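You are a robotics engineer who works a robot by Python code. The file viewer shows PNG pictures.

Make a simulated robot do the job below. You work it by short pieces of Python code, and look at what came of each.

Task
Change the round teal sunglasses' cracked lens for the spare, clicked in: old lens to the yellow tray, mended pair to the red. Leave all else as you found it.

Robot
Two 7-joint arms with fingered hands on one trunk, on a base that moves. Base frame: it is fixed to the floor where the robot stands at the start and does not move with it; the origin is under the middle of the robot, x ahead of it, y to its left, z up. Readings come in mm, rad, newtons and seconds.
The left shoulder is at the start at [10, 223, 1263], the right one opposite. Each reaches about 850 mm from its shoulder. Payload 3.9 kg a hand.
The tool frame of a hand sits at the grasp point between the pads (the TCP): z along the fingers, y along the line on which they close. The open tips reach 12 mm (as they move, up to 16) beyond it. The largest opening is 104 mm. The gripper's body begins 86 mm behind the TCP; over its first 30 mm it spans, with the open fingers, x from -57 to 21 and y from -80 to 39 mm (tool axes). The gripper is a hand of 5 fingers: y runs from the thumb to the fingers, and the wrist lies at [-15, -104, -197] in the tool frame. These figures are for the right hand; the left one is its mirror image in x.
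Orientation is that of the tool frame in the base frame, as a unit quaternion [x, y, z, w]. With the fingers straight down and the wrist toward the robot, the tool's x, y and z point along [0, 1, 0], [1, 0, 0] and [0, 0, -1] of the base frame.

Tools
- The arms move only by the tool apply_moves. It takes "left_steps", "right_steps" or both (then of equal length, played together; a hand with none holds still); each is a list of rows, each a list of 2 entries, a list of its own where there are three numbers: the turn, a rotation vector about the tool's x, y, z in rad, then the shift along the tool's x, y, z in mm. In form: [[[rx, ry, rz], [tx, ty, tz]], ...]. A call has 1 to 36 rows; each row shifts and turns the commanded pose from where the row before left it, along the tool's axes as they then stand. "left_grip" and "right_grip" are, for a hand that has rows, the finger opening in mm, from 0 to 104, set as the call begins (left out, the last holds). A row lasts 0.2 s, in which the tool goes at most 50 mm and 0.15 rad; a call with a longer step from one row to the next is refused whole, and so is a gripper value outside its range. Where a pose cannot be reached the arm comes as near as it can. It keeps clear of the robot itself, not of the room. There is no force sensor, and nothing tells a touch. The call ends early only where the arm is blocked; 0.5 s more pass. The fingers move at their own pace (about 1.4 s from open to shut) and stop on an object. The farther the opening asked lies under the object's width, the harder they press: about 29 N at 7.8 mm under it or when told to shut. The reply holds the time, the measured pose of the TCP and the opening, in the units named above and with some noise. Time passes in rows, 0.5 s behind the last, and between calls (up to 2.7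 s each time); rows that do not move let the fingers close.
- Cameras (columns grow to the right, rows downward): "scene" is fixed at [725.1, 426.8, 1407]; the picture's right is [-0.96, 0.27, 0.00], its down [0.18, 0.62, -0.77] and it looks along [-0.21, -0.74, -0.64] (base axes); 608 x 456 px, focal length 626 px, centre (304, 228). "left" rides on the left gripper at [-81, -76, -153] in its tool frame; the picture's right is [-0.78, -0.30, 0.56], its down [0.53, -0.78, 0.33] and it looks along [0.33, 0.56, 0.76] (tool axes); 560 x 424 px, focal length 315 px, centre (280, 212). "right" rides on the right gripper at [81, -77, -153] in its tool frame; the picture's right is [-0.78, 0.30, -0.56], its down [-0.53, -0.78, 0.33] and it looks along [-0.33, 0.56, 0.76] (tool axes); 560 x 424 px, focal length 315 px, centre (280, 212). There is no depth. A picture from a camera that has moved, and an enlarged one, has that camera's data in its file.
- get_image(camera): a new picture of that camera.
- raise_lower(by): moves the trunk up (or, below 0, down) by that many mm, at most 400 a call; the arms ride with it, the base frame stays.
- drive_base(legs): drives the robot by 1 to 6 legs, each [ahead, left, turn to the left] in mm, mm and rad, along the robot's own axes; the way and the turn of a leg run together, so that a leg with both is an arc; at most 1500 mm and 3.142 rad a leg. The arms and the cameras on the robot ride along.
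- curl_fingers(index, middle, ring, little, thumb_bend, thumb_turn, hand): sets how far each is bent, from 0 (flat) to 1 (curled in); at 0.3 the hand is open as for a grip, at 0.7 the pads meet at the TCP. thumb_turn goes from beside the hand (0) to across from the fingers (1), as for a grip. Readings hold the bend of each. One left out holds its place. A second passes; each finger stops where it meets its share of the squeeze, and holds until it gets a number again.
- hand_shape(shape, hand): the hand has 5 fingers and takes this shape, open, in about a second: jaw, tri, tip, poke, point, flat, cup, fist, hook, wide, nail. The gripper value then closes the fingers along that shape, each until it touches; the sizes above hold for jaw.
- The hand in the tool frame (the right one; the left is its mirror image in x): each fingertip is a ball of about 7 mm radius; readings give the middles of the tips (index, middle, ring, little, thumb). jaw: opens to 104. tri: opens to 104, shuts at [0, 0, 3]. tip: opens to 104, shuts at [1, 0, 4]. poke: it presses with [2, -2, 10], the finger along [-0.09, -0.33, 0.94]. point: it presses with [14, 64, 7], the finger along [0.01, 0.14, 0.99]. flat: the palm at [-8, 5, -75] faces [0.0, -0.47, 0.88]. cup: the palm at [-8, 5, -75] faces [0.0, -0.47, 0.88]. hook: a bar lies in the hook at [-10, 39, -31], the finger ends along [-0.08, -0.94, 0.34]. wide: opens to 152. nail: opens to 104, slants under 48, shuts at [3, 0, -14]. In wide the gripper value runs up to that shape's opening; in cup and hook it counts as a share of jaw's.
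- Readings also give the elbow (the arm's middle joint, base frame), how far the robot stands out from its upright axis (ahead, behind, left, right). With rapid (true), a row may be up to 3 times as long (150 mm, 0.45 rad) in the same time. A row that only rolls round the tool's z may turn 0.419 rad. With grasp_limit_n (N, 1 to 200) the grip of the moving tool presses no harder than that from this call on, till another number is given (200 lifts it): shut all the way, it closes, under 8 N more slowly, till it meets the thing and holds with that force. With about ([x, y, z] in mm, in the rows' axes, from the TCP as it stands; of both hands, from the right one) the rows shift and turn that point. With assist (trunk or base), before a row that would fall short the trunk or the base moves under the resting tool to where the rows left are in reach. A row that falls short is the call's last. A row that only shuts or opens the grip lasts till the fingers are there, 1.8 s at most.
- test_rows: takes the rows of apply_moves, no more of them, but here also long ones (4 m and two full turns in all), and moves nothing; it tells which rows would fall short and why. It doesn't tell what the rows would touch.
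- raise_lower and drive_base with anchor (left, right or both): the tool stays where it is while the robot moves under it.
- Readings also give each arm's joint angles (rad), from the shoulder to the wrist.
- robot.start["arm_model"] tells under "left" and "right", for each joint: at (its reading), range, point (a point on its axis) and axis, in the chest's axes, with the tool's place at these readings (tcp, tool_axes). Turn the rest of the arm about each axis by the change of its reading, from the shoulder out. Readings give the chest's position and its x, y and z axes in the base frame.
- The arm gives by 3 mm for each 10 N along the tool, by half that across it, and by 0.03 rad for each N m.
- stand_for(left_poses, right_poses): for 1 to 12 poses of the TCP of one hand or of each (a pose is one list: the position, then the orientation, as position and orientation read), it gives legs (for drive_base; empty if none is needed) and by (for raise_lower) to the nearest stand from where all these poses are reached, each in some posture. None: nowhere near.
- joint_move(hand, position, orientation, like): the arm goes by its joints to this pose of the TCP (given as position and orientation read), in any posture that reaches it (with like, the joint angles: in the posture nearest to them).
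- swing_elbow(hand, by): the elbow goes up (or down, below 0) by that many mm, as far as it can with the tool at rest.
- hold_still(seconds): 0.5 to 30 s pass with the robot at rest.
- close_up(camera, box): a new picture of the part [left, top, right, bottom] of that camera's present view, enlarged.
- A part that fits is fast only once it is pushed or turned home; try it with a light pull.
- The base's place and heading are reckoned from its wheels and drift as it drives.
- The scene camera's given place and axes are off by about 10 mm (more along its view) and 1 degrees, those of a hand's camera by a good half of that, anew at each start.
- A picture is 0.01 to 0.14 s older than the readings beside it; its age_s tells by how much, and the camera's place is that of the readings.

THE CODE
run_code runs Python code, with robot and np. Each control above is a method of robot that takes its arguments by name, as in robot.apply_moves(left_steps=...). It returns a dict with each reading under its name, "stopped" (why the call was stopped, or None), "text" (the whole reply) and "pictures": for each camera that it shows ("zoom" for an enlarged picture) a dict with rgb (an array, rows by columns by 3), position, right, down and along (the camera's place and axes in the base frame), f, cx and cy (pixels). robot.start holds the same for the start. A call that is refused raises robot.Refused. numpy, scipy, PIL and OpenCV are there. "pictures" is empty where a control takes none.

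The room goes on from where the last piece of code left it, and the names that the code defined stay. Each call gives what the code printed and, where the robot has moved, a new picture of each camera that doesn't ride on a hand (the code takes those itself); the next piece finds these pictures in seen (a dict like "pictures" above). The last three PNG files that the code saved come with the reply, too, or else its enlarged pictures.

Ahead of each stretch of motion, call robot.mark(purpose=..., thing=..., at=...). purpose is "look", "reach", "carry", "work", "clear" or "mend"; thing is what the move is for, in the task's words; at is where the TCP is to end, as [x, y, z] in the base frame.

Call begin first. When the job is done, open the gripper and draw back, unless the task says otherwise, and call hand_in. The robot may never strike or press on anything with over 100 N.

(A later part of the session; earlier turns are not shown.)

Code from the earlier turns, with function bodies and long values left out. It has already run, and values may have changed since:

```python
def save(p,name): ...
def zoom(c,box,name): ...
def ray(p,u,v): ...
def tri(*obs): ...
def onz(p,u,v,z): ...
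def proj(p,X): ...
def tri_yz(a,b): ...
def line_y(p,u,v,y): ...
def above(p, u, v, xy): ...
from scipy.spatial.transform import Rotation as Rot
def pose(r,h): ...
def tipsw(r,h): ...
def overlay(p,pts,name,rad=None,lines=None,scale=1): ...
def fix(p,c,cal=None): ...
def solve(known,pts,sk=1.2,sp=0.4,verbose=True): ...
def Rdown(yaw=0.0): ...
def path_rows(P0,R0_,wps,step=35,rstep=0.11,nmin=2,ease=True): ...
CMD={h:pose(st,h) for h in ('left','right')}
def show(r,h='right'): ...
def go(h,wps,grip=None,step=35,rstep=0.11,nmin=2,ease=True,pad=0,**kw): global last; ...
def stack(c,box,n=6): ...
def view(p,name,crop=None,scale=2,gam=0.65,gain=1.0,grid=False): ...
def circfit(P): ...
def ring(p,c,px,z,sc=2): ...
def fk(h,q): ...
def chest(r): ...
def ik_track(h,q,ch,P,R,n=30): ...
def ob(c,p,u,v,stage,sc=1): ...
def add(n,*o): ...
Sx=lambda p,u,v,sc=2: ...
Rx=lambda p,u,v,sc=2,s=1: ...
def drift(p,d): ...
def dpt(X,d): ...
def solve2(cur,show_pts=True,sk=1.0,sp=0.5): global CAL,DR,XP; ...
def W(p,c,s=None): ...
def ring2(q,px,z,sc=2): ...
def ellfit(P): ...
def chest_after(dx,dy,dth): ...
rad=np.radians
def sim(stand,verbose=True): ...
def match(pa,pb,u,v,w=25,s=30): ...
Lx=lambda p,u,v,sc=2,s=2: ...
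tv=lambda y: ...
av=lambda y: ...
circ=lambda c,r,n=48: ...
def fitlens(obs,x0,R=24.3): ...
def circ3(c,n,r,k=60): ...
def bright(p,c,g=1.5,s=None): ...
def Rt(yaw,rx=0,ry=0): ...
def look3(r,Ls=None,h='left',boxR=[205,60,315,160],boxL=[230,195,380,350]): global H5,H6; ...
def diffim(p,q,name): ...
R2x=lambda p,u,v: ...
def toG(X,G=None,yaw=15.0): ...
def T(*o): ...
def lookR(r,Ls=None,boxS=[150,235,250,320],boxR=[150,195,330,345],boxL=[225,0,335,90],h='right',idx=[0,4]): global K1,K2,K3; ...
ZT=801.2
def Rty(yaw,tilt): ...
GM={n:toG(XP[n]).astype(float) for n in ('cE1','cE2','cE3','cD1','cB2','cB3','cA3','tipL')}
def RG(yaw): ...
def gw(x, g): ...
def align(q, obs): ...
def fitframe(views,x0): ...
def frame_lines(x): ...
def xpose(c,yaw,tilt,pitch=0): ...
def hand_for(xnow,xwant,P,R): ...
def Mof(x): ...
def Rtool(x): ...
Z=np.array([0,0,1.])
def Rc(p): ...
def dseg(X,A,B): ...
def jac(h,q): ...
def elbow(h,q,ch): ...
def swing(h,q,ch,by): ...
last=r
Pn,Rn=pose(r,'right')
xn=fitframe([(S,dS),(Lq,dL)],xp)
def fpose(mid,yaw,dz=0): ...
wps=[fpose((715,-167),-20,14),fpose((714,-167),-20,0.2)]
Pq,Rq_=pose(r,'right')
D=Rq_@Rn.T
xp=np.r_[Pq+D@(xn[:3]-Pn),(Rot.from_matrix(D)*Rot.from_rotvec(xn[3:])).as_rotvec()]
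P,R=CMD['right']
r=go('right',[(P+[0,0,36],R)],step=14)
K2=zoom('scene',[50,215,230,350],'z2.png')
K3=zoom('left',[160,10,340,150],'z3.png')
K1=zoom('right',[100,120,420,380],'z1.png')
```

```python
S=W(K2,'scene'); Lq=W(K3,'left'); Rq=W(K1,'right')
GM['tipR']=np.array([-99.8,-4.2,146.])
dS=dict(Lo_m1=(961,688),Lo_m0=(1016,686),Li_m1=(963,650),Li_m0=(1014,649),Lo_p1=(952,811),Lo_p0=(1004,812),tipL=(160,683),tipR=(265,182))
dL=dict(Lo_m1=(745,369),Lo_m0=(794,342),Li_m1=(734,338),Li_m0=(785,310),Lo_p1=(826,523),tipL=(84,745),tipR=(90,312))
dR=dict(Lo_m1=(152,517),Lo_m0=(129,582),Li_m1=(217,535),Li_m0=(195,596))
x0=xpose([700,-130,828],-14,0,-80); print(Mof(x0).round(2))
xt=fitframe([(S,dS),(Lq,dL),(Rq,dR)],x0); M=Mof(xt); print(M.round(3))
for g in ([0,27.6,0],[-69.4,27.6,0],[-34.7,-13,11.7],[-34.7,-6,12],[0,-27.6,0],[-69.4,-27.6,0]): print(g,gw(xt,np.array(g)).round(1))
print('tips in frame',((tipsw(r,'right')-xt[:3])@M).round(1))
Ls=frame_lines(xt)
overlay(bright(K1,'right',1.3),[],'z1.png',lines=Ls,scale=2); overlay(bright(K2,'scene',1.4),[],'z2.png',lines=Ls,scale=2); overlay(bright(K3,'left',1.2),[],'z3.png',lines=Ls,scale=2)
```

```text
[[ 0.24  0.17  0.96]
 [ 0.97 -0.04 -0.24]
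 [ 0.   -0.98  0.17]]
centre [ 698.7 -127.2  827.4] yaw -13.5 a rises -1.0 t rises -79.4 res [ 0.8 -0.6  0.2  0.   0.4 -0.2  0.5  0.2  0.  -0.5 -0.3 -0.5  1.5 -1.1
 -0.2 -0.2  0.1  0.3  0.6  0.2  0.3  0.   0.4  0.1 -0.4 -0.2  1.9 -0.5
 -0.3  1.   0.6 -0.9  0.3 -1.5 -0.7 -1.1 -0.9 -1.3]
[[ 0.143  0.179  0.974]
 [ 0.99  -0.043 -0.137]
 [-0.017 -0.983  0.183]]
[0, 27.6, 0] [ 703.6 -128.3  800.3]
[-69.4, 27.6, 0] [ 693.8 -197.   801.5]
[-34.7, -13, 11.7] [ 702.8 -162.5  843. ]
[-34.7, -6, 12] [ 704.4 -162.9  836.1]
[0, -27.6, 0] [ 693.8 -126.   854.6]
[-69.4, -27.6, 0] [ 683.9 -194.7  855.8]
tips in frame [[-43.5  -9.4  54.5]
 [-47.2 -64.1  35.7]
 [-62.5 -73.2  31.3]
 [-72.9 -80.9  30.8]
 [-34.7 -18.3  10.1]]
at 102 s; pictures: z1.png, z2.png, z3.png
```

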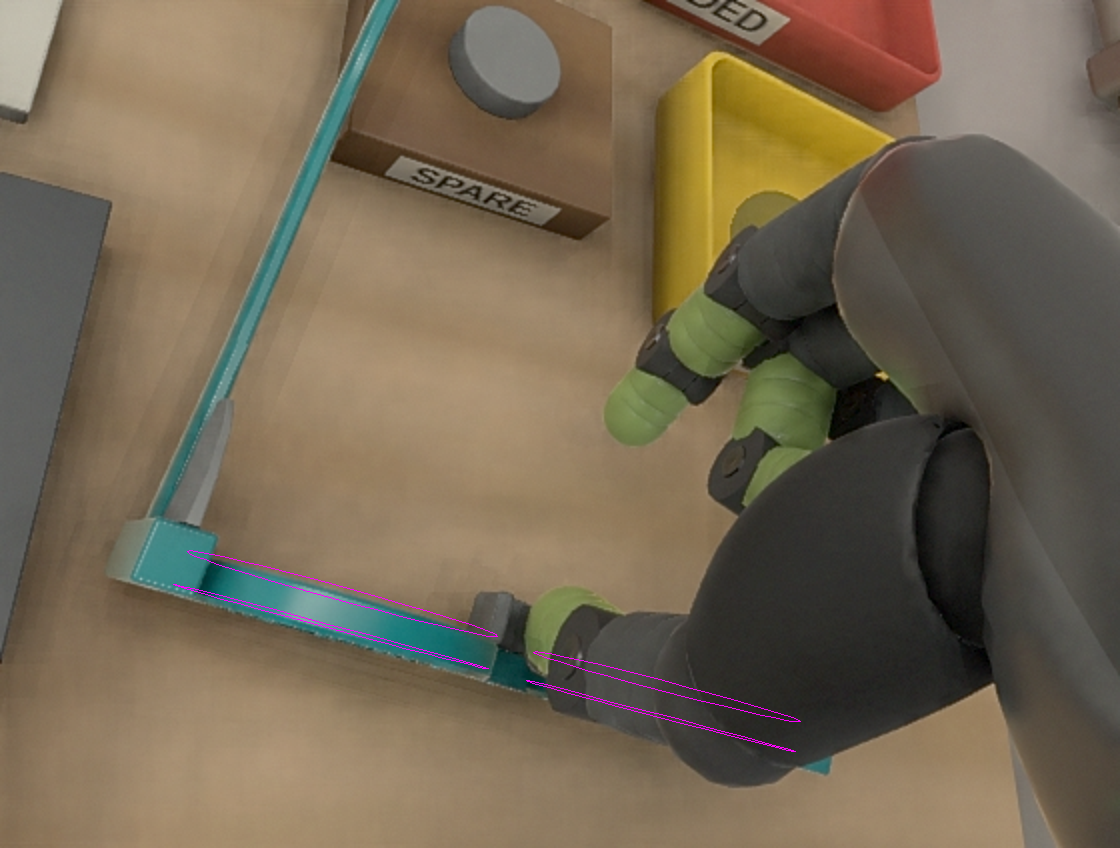

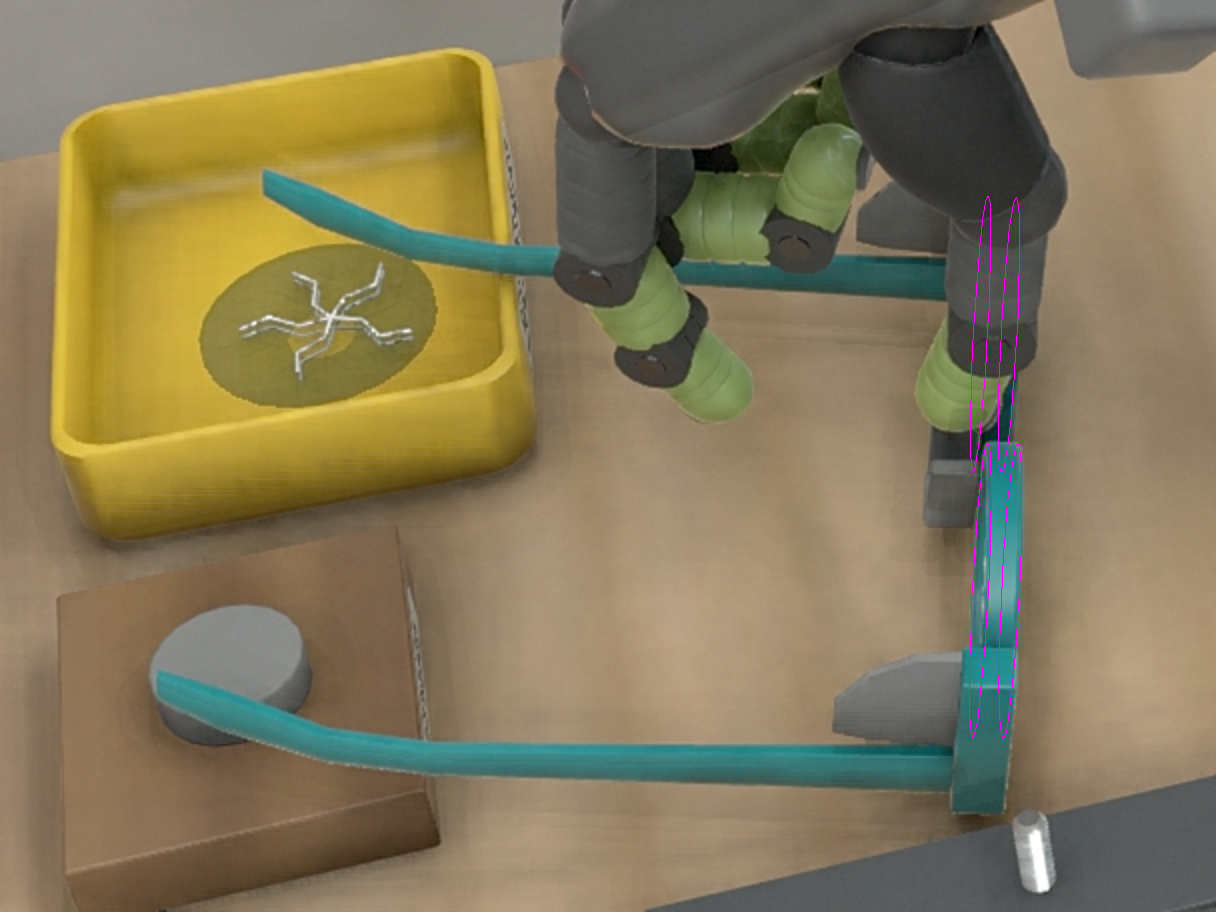

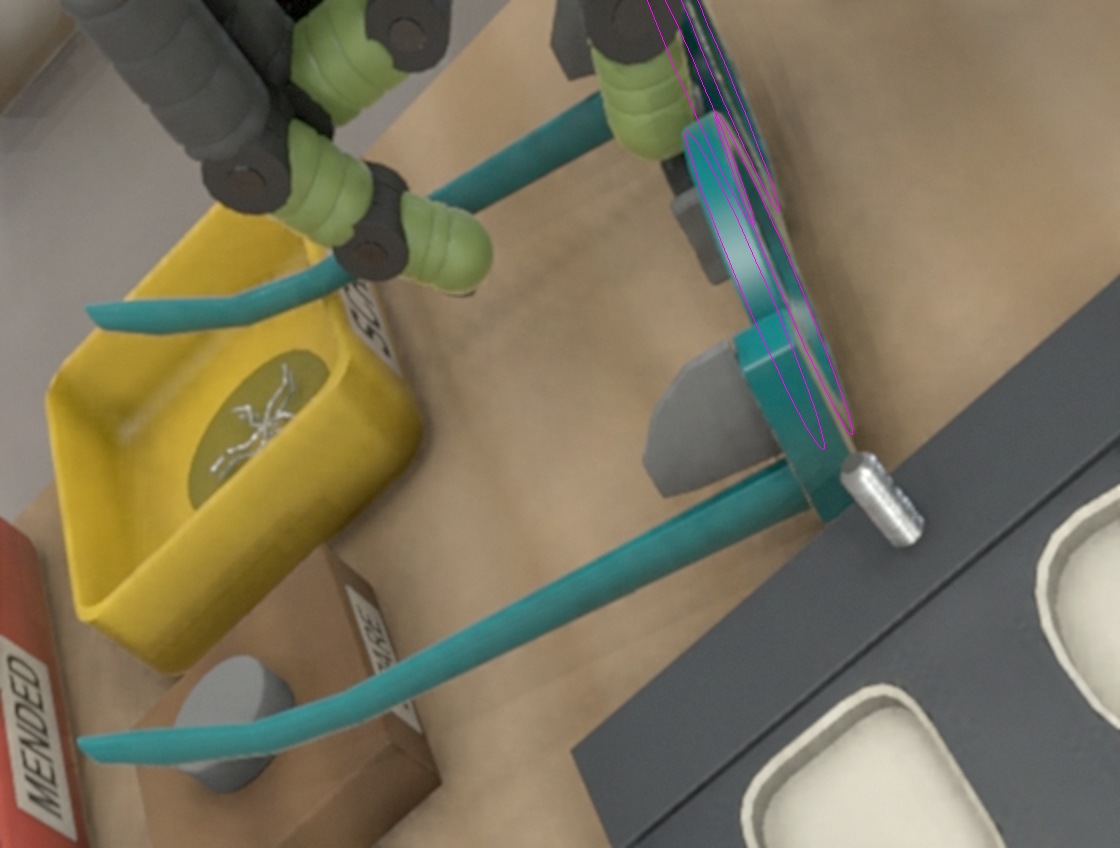

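```python
C=np.array([698.7,-162.6,ZT]); hh=tv(-8.2); Rp=Rt(-8.2,8,-4); B=np.array([0.3,29.9,4.3])
def arc(th,rho): return (C-rho*np.cos(rad(th))*hh+rho*np.sin(rad(th))*Z-Rp@B,Rp)
P,R=CMD['right']
up=(P+np.array([-3,3,27]),Rt(-13,4,-2))
pre=[(arc(106,46)[0]+[0,0,22],Rp),arc(106,46)]
roll=[arc(96,45),arc(87,43.7),arc(78,42.8),arc(68,42.5),arc(58,42.5),arc(48,42.5)]
allw=[up]+pre+roll
rows=path_rows(*CMD['right'],allw,20,0.1,1,False); print(len(rows),robot.test_rows(right_steps=rows)['text'][:400])
ch=chest(last); q=last['right_joint angles']
for w in allw:
    q,e,el,wr=ik_track('right',q,ch,*w,6); print(w[0].round(1),q.round(2),el.round(),wr.round())
cc=C-27.6*hh+34.7*av(-8.2); print('cracked centre',cc)
pl=(cc+[0,0,12],Rt(-8.2,-1))
q,e,el,wr=ik_track('right',q,ch,*pl,6); print(q.round(2),el.round(),wr.round())
rows=path_rows(*CMD['right'],[up,(pl[0]+[0,0,40],pl[1]),pl],20,0.1,1,False); print(len(rows),robot.test_rows(right_steps=rows)['text'][:400])
```

```text
7 every row is in reach
right fingertips at the last pose, as now bent (base frame): [[666.0, -157.0, 833.0], [646.0, -159.0, 888.0], [641.0, -174.0, 898.0], [640.0, -184.0, 905.0], [620.0, -150.0, 841.0]]
[ 717.2 -167.7  877.7] [ 0.16  0.32 -0.52  2.11  0.08 -1.58  0.49] [ 366. -243.  956.] [ 627. -155. 1082.]
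[ 682.6 -160.   875.8] [ 0.13  0.36 -0.54  2.19  0.12 -1.65  0.44] [ 352. -250.  958.] [ 607. -150. 1086.]
[ 682.6 -160.   853.8] [ 0.1   0.37 -0.55  2.14  0.1  -1.58  0.45] [ 342. -249.  957.] [ 607. -150. 1064.]
[ 674.7 -158.8  854.4] [ 0.08  0.38 -0.55  2.17  0.1  -1.58  0.45] [ 335. -250.  957.] [ 599. -148. 1065.]
[ 667.8 -157.9  853.3] [ 0.06  0.39 -0.55  2.18  0.09 -1.58  0.46] [ 328. -250.  957.] [ 593. -147. 1064.]
[ 661.2 -156.9  851.5] [ 0.04  0.4  -0.55  2.2   0.08 -1.57  0.46] [ 321. -251.  958.] [ 586. -146. 1062.]
[ 654.3 -155.9  849. ] [ 0.01  0.41 -0.55  2.21  0.07 -1.56  0.47] [ 314. -251.  958.] [ 579. -145. 1059.]
[ 647.7 -155.   845.7] [-0.01  0.42 -0.56  2.22  0.06 -1.55  0.47] [ 306. -251.  959.] [ 572. -144. 1056.]
[ 641.9 -154.1  841.2] [-0.03  0.43 -0.56  2.23  0.05 -1.53  0.48] [ 299. -252.  960.] [ 567. -144. 1052.]
cracked centre [ 676.33140003 -124.31820622  801.2       ]
[-0.08  0.37 -0.61  2.12 -0.07 -1.24  0.54] [ 289. -231.  954.] [ 567. -124. 1009.]
7 every row is in reach
right fingertips at the last pose, as now bent (base frame): [[701.0, -127.0, 809.0], [672.0, -132.0, 859.0], [666.0, -147.0, 867.0], [664.0, -158.0, 874.0], [654.0, -120.0, 809.0]]
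at 102 s; pictures: scene
```

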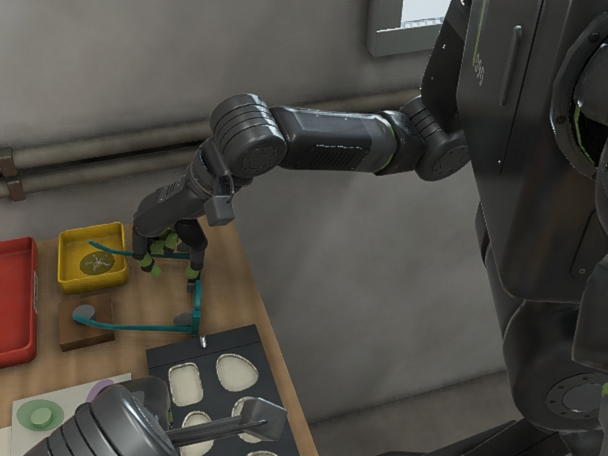

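```python
robot.mark(purpose='mend',thing='round teal sunglasses (stand them up again)',at=pre[-1][0].round(0).tolist())
r=go('right',[(P+np.array([-4,2,29]),Rt(-14,3,-1))],step=16)
r=robot.hand_shape(shape='tri',hand='right')
r=go('right',pre,grip=45,step=14,pad=1)
M=Mof(xt); print('tips in frame',((tipsw(r,'right')-xt[:3])@M).round(1))
lookR(r,frame_lines(xt),boxS=[130,235,260,345],boxR=[180,150,400,345],boxL=[220,0,360,120],idx=[0,1,4])
```

```text
t 102.8 stopped None right [ 719.5 -167.5  880.1] rot [ -0.89   2.84 -13.8 ] open 33.1 elbow [360.1, -242.8, 956.9] q [0.154, 0.321, -0.506, 2.124, 0.072, -1.56, 0.499]
 err [3.3 1.2 0.4] 3 rows
t 105.4 stopped None right [ 683.3 -158.8  853.9] rot [-3.82  8.2  -8.6 ] open 43.8 elbow [342.0, -247.7, 955.4] q [0.099, 0.361, -0.555, 2.136, 0.089, -1.58, 0.443]
 err [0.7 1.2 0.1] 7 rows
tips in frame [[-25.4 -13.6  20.2]
 [-43.4 -14.6  20.7]
 [-56.2 -84.2   5.7]
 [-65.3 -91.1   6.9]
 [-35.  -34.  -35.4]]
at 105 s; pictures: scene, z1.png, z2.png, z3.png
```

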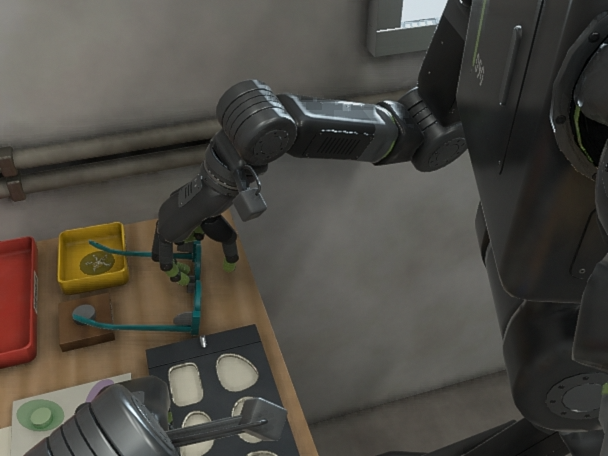

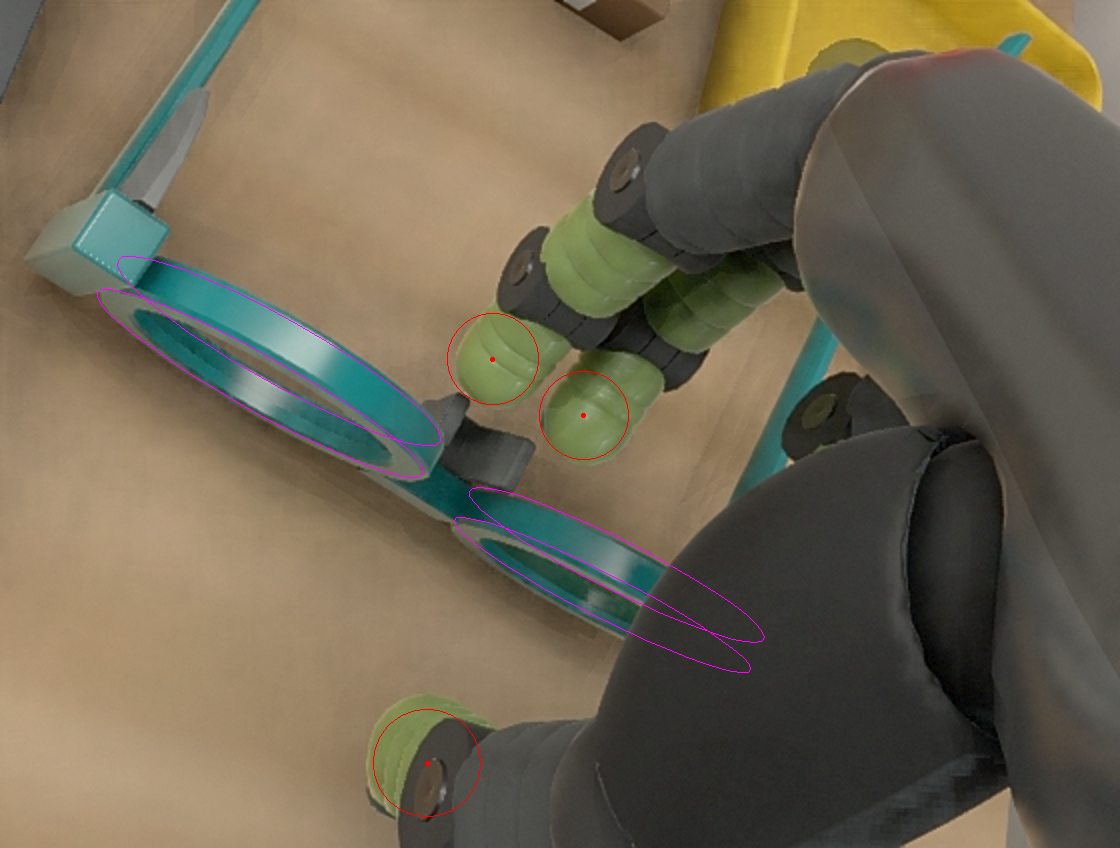

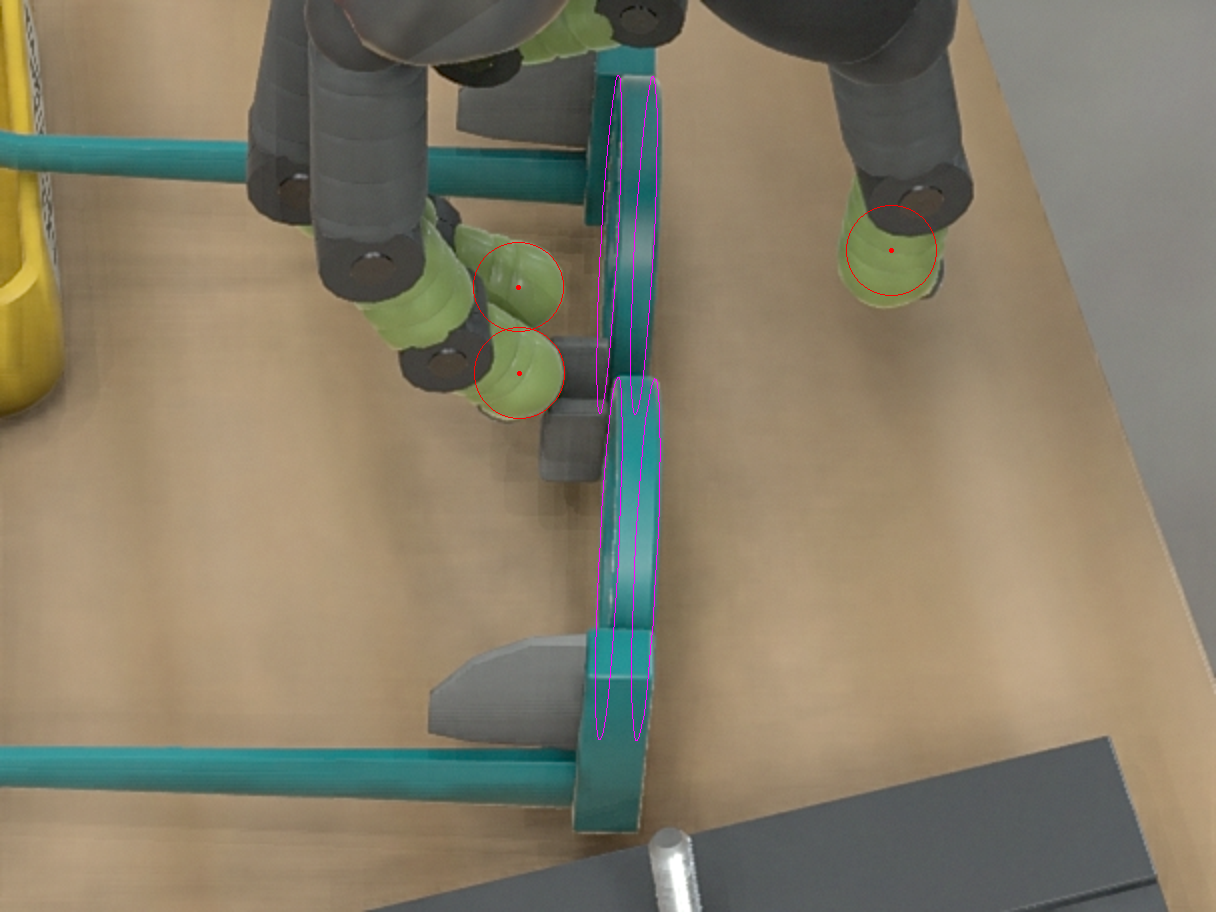

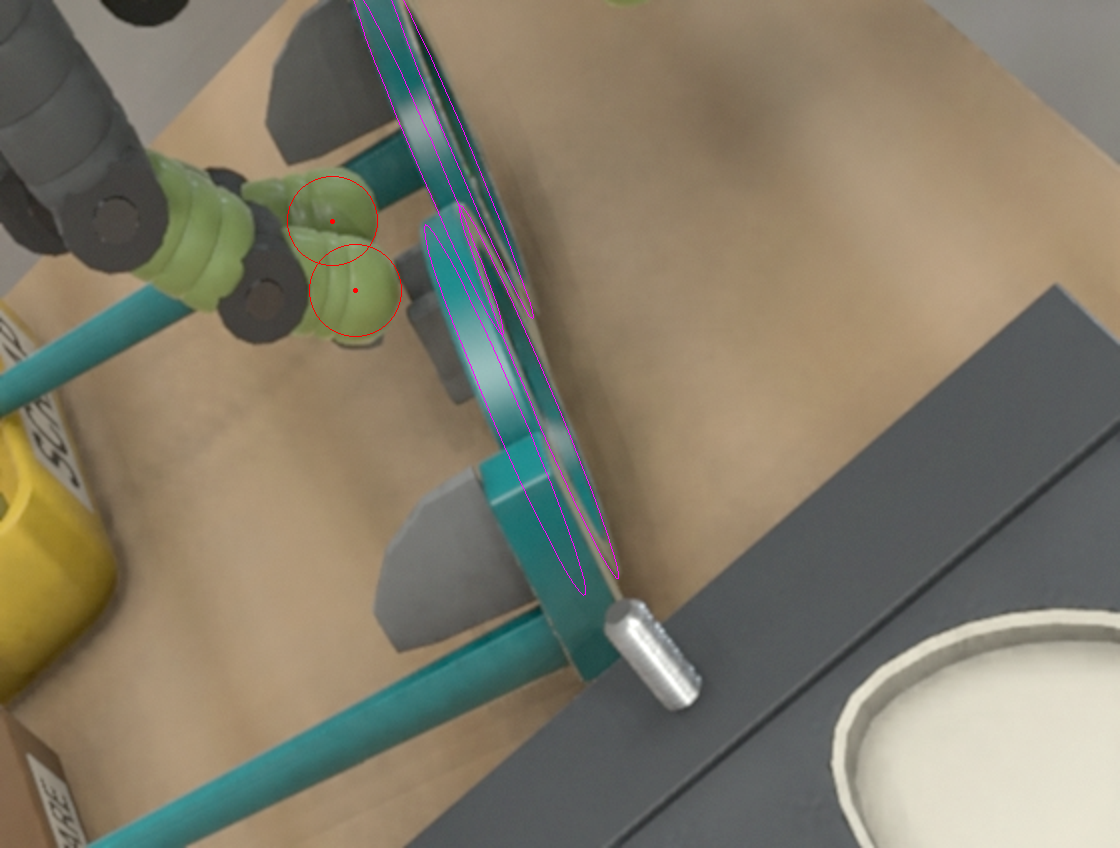

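```python
robot.mark(purpose='mend',thing='round teal sunglasses (roll them back onto their face)',at=[642,-154,841])
off=np.array([0,-1.0,0])
def arc2(th,rho): P_,R_=arc(th,rho); return (P_+off,R_)
r=go('right',[arc2(97,45.3),arc2(91,44.4),arc2(85,43.5),arc2(78,42.8)],step=6,nmin=1,ease=False)
print(tipsw(r,'right')[[0,1,4]].round(1))
lookR(r,frame_lines(xt),boxS=[100,215,270,345],boxR=[150,130,400,345],boxL=[200,0,370,135],idx=[0,1,4])
```

```text
t 106.6 stopped None right [ 662.5 -157.1  852.4] rot [-3.65  8.04 -8.61] open 44.9 elbow [321.3, -250.6, 957.1] q [0.04, 0.387, -0.555, 2.196, 0.07, -1.571, 0.457]
 err [1.3 0.8 0.9] 4 rows
[[ 691.6 -152.8  843.6]
 [ 689.6 -171.3  845.4]
 [ 632.4 -153.8  853.4]]
at 107 s; pictures: scene, z1.png, z2.png, z3.png
```

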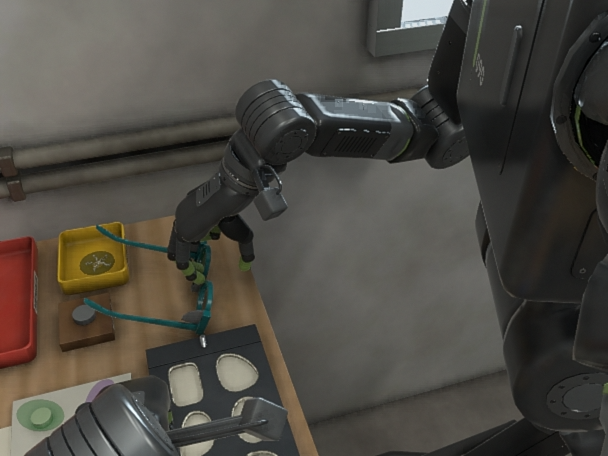

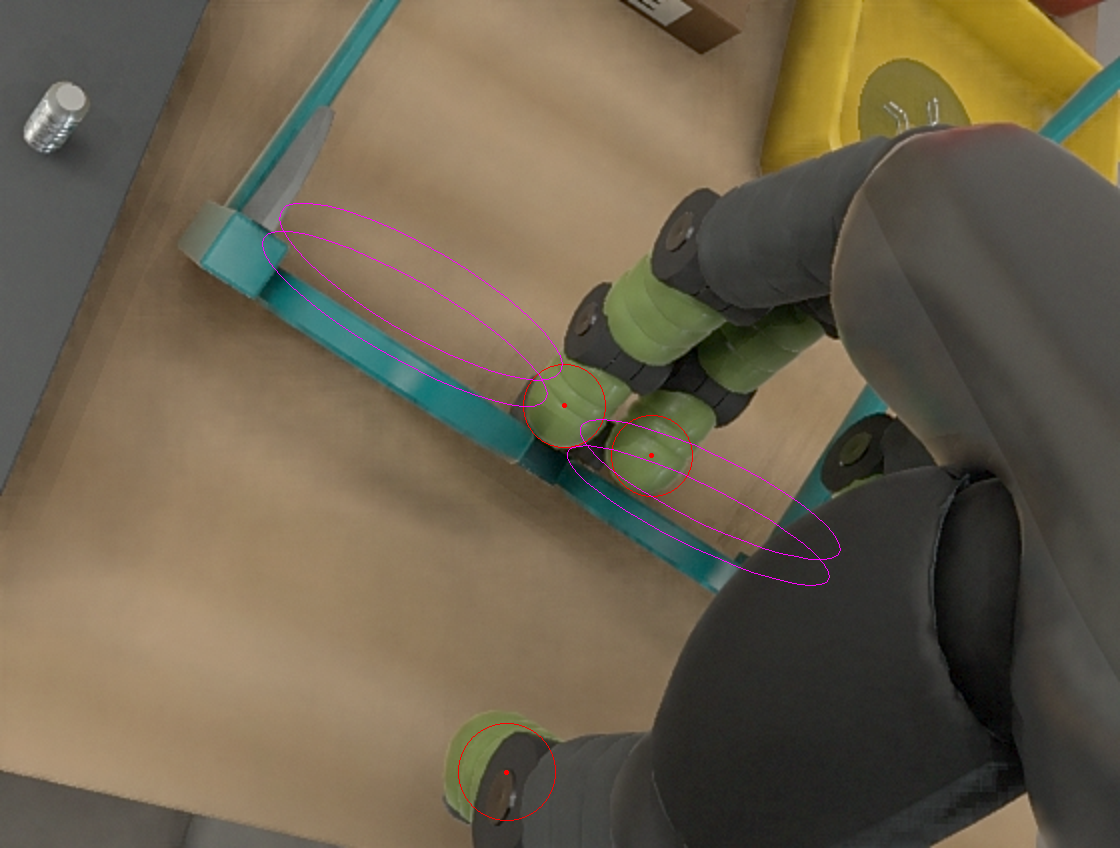

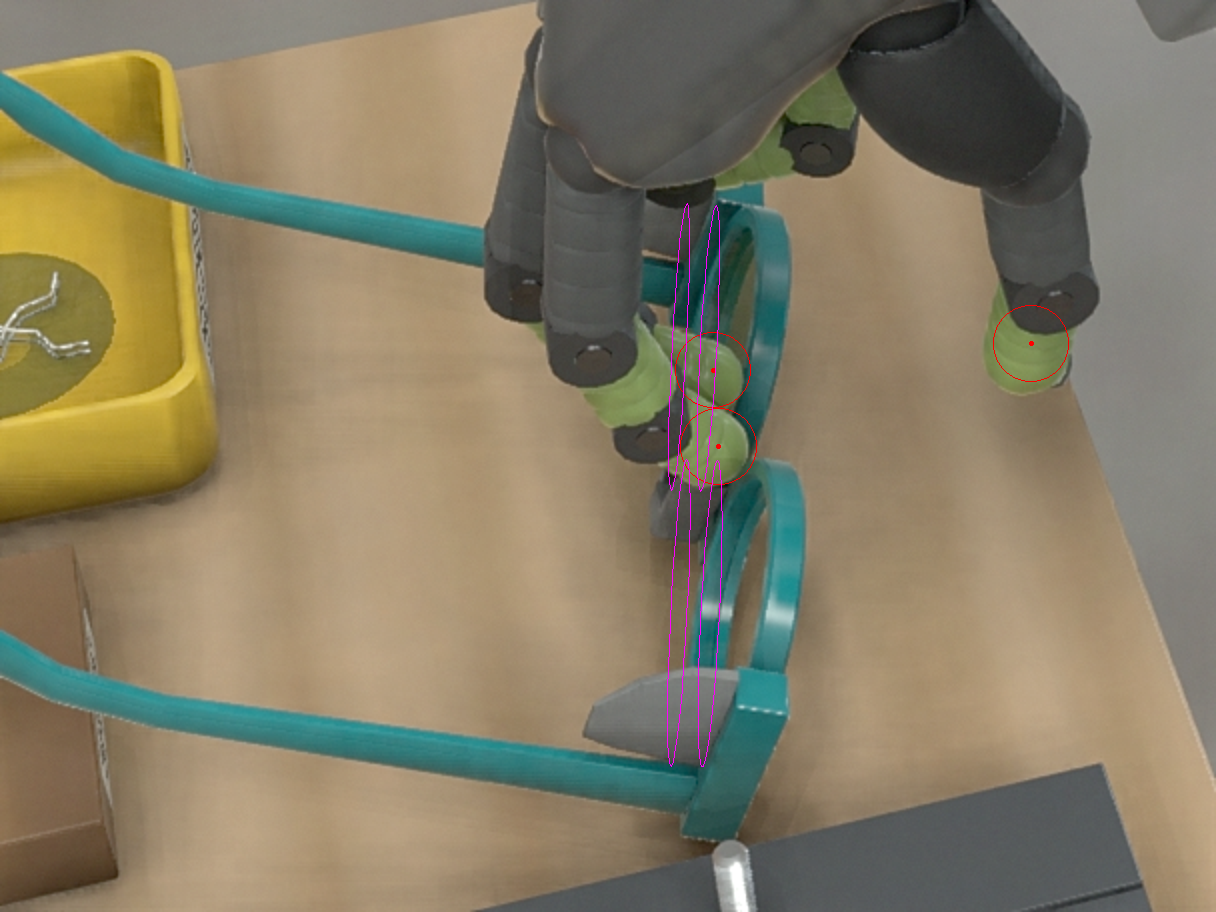

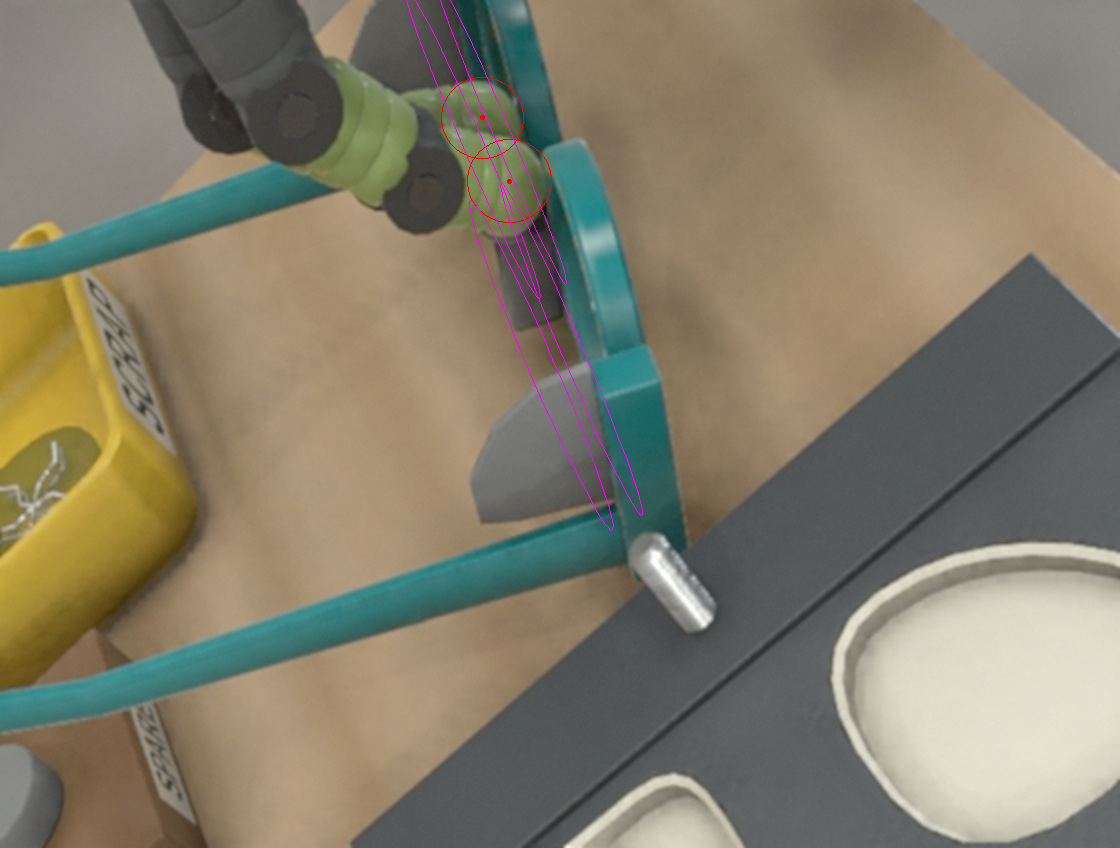

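```python
r=go('right',[arc2(72,42.3),arc2(66,42),arc2(61,42),arc2(56,42),arc2(51,42)],step=6,nmin=1,ease=False)
print(tipsw(r,'right')[[0,1,4]].round(1))
lookR(r,None,boxS=[130,205,300,345],boxR=[150,130,400,345],boxL=[200,0,370,135],idx=[0,1,4])
```

```text
t 107.8 stopped None right [ 645.2 -154.7  842.9] rot [-3.65  8.2  -8.61] open 45.6 elbow [302.3, -246.1, 957.1] q [-0.023, 0.415, -0.559, 2.22, 0.047, -1.534, 0.473]
 err [1.3 0.7 0.6] 4 rows
[[ 675.6 -151.4  834.5]
 [ 672.3 -168.9  835.8]
 [ 615.1 -151.4  844. ]]
at 108 s; pictures: scene, z1.png, z2.png, z3.png
```

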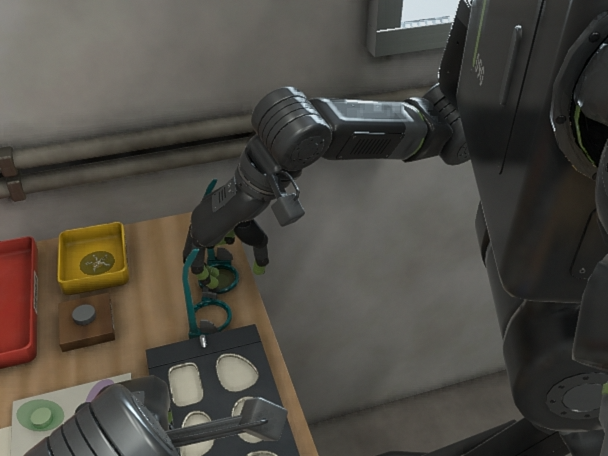

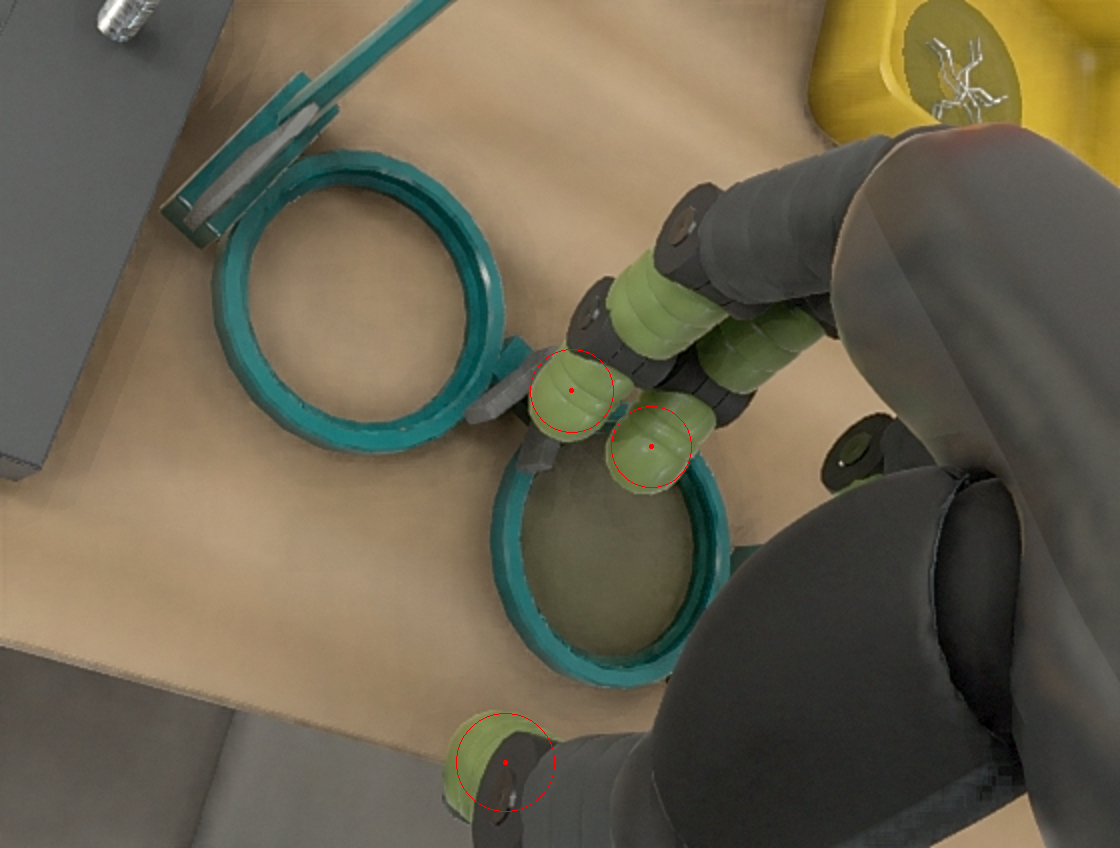

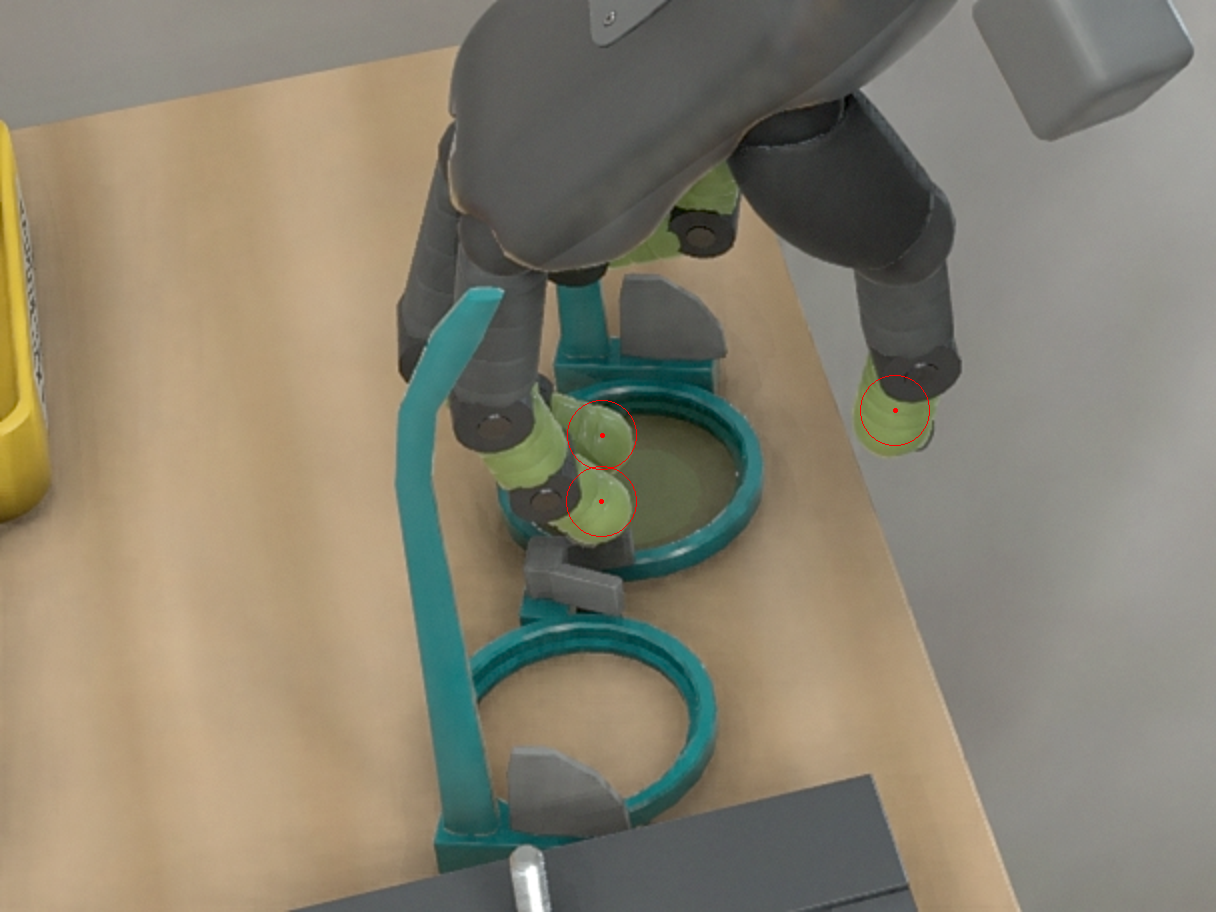

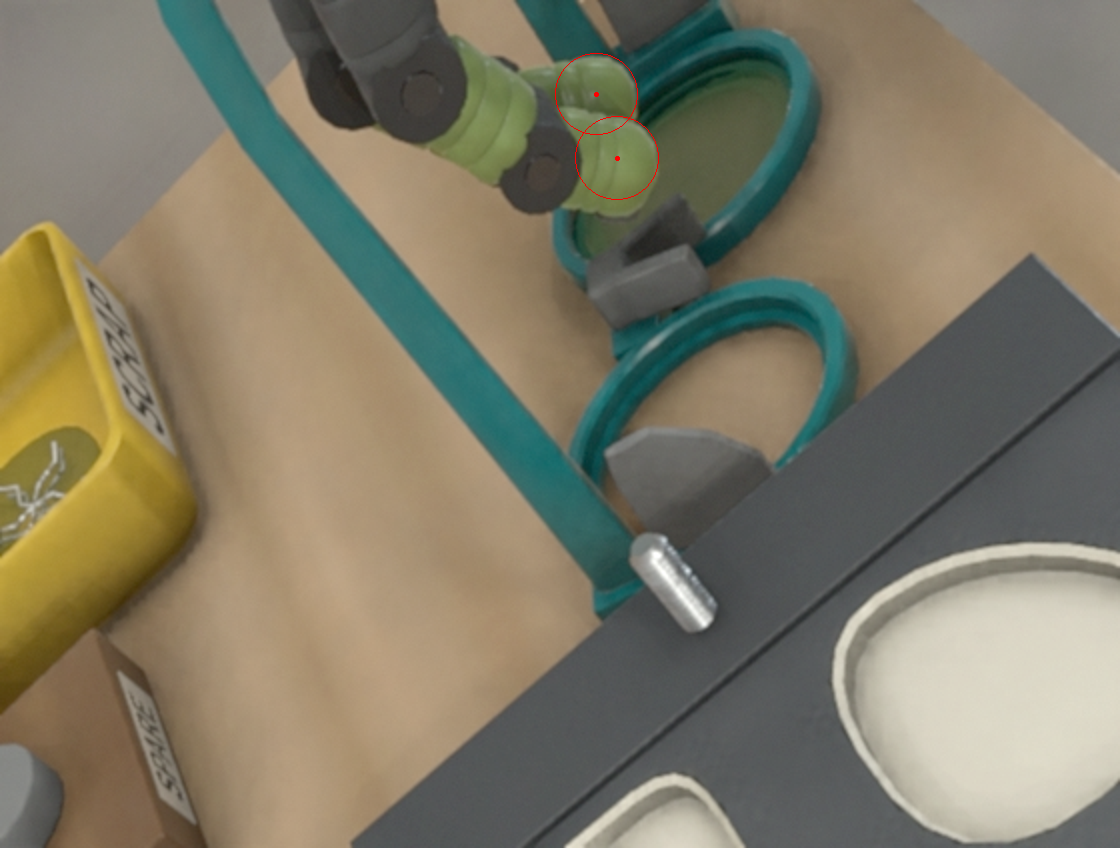

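```python
S=W(K2,'scene'); Lq=W(K3,'left'); Rq=W(K1,'right')
dS=dict(Lo_p1=(437,843),Ri_p1=(557,362),Ri_m1=(713,362),ap_p=(526,568),ap_m=(528,540),tipL=(487,297))
dL=dict(Lo_p1=(594,612),ap_p=(591,293),ap_m=(588,262),Ri_m1=(723,8))
dR=dict(Lo_m1=(162,210),Lo_p1=(303,72),br_p=(512,337))
xf=fitframe([(S,dS),(Lq,dL),(Rq,dR)],xpose([676,-124,ZT],-10,0)); M=Mof(xf)
Ls=frame_lines(xf)
overlay(bright(K1,'right',1.3),[],'z1.png',lines=Ls,scale=2); overlay(bright(K2,'scene',1.4),[],'z2.png',lines=Ls,scale=2)
Pq,Rq_=pose(r,'right')
for g in ([30.4,-4,146],[32,15,105],[-99.8,-4,146],[-101,15,105],[-101,15,60]): print(g,'in tool',(Rq_.T@(gw(xf,np.array(g))-Pq)).round(1))
ch=chest(last); q=last['right_joint angles']
for w in [(np.array([665,-155,900.]),Rt(-8,4,-3)),(np.array([730,-150,975.]),Rt(0,-8)),(np.array([780,-30,975.]),Rt(40,-5,5)),(np.array([795,100,890.]),Rt(88,0,12)),(np.array([783,102,817.]),Rt(90,0,14))]:
    q,e,el,wr=ik_track('right',q,ch,*w,16); print(w[0].round(1),round(e,1),q.round(2),el.round(),wr.round())
```

```text
centre [ 688.  -123.2  799.7] yaw -18.6 a rises -0.6 t rises -0.1 res [ 0.3 -0.4 -0.2 -0.  -0.1  1.1  0.2 -0.2  1.1 -0.3  0.1  0.2  1.  -0.4
  0.5  0.7  0.7  0.9 -0.5 -0.9  2.6 -2.4 -0.3 -0.   1.3 -1. ]
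[30.4, -4, 146] in tool [  61.7   24.7 -111.8]
[32, 15, 105] in tool [ 62.5  49.  -73.7]
[-99.8, -4, 146] in tool [ -66.2    2.9 -100.7]
[-101, 15, 105] in tool [-68.1  26.7 -62.3]
[-101, 15, 60] in tool [-65.2  32.7 -17.8]
[ 665. -155.  900.] 0.0 [ 0.07  0.39 -0.52  2.32  0.1  -1.65  0.46] [ 332. -253.  958.] [ 575. -147. 1105.]
[ 730. -150.  975.] 0.0 [ 0.24  0.37 -0.46  2.32  0.26 -1.57  0.35] [ 384. -265.  968.] [ 599. -165. 1156.]
[780. -30. 975.] 0.0 [ 0.54  0.22 -0.62  1.95  0.78 -1.49 -0.09] [ 482. -247.  994.] [ 707. -132. 1160.]
[795. 100. 890.] 0.0 [ 0.8  -0.16 -0.88  1.1   1.15 -1.53 -0.91] [ 581. -147. 1047.] [ 847.   -6. 1080.]
[783. 102. 817.] 0.0 [ 0.75 -0.2  -0.91  0.88  1.15 -1.43 -1.09] [ 572. -130. 1037.] [ 845.   -2. 1005.]
at 108 s; pictures: z1.png, z2.png
```

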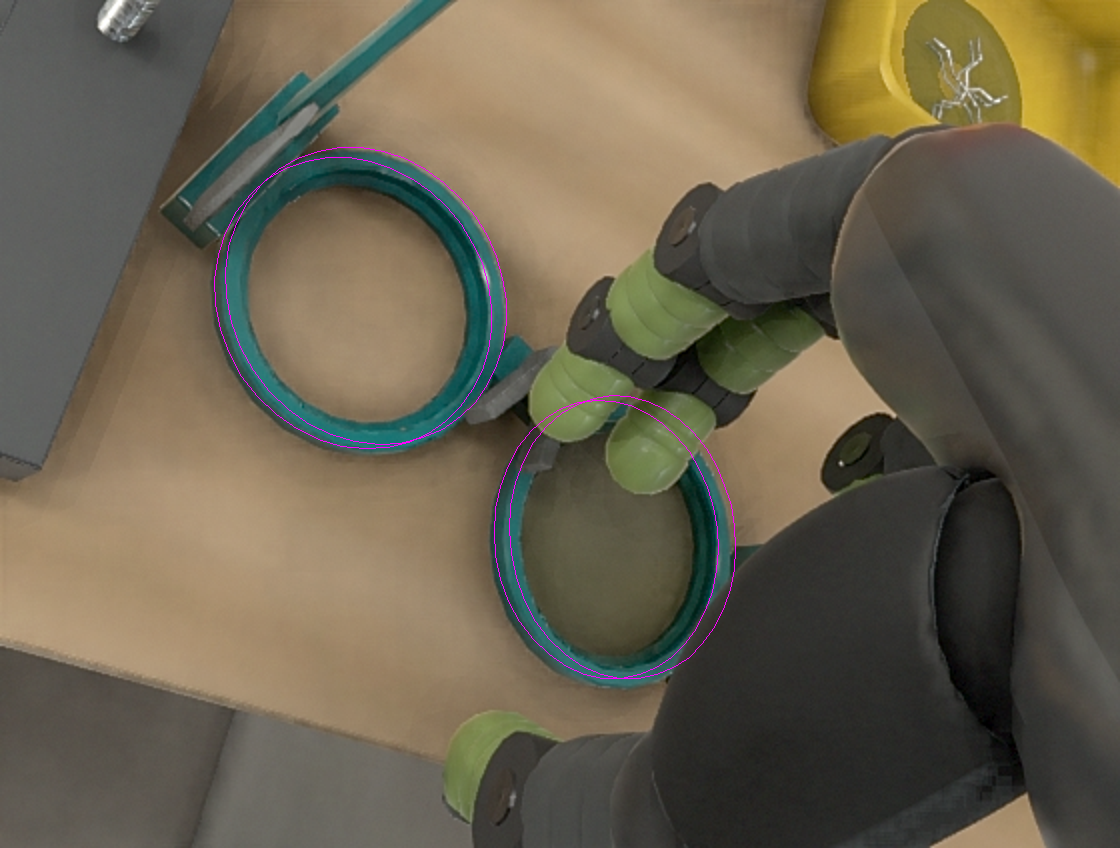

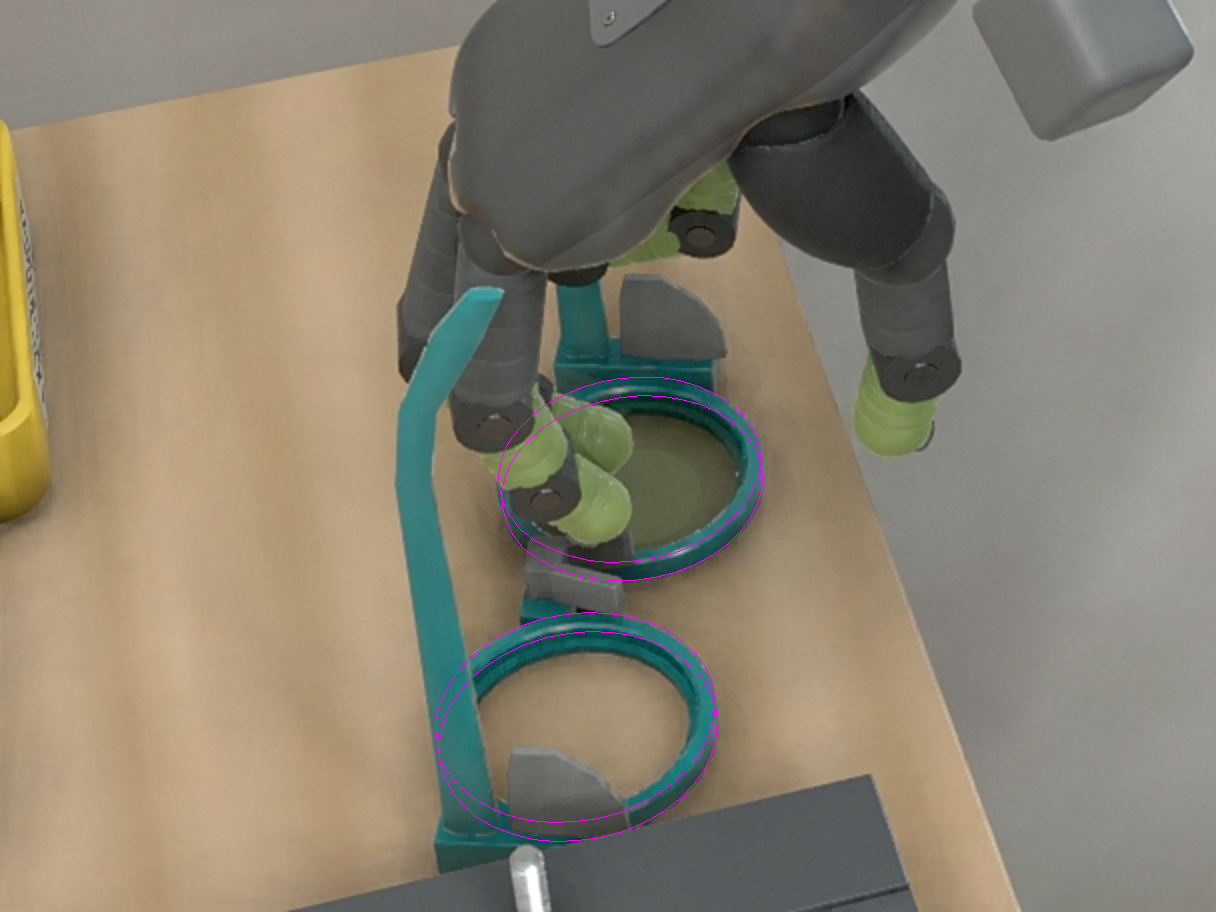

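```python
def lproj(P,R,X):
    d=R.T@(np.array(X)-P)-np.array([-81,-76,-153]); z=d@[0.33,0.56,0.76]
    return np.round([280+315*d@[-0.78,-0.30,0.56]/z,212+315*d@[0.53,-0.78,0.33]/z])
for P_,yaw,rx in (((670,300,900),-70,-8),((670,300,900),-62,-12),((690,300,890),-65,-10),((690,300,890),-55,-15)):
    P_=np.array(P_,float); R_=Rt(yaw,rx)
    q,e,el,wr=ik_track('left',last['left_joint angles'],ch,P_,R_); print(P_,yaw,rx,lproj(P_,R_,[783,102,813]),lproj(P_,R_,[688,-123,805]),q.round(2),el.round(),wr.round())
```

```text
[670. 300. 900.] -70 -8 [258. 157.] [325.  22.] [ 0.66  1.82 -1.7   2.37  0.3   0.03  0.52] [ 553.  607. 1310.] [ 639.  428. 1081.]
[670. 300. 900.] -62 -12 [286. 151.] [372.  17.] [ 0.87  1.85 -1.97  2.38 -1.64 -0.14  2.46] [ 534.  612. 1302.] [ 616.  433. 1071.]
[690. 300. 890.] -65 -10 [282. 142.] [363.   3.] [ 1.05  1.81 -2.04  2.31 -0.28  0.02  1.12] [ 539.  613. 1283.] [ 646.  431. 1066.]
[690. 300. 890.] -55 -15 [318. 137.] [428.  -5.] [-0.73  0.17  0.68  2.33 -1.83  1.24  2.12] [ 315.  423. 1014.] [ 615.  433. 1053.]
at 108 s; pictures: none, as the robot has not moved
```

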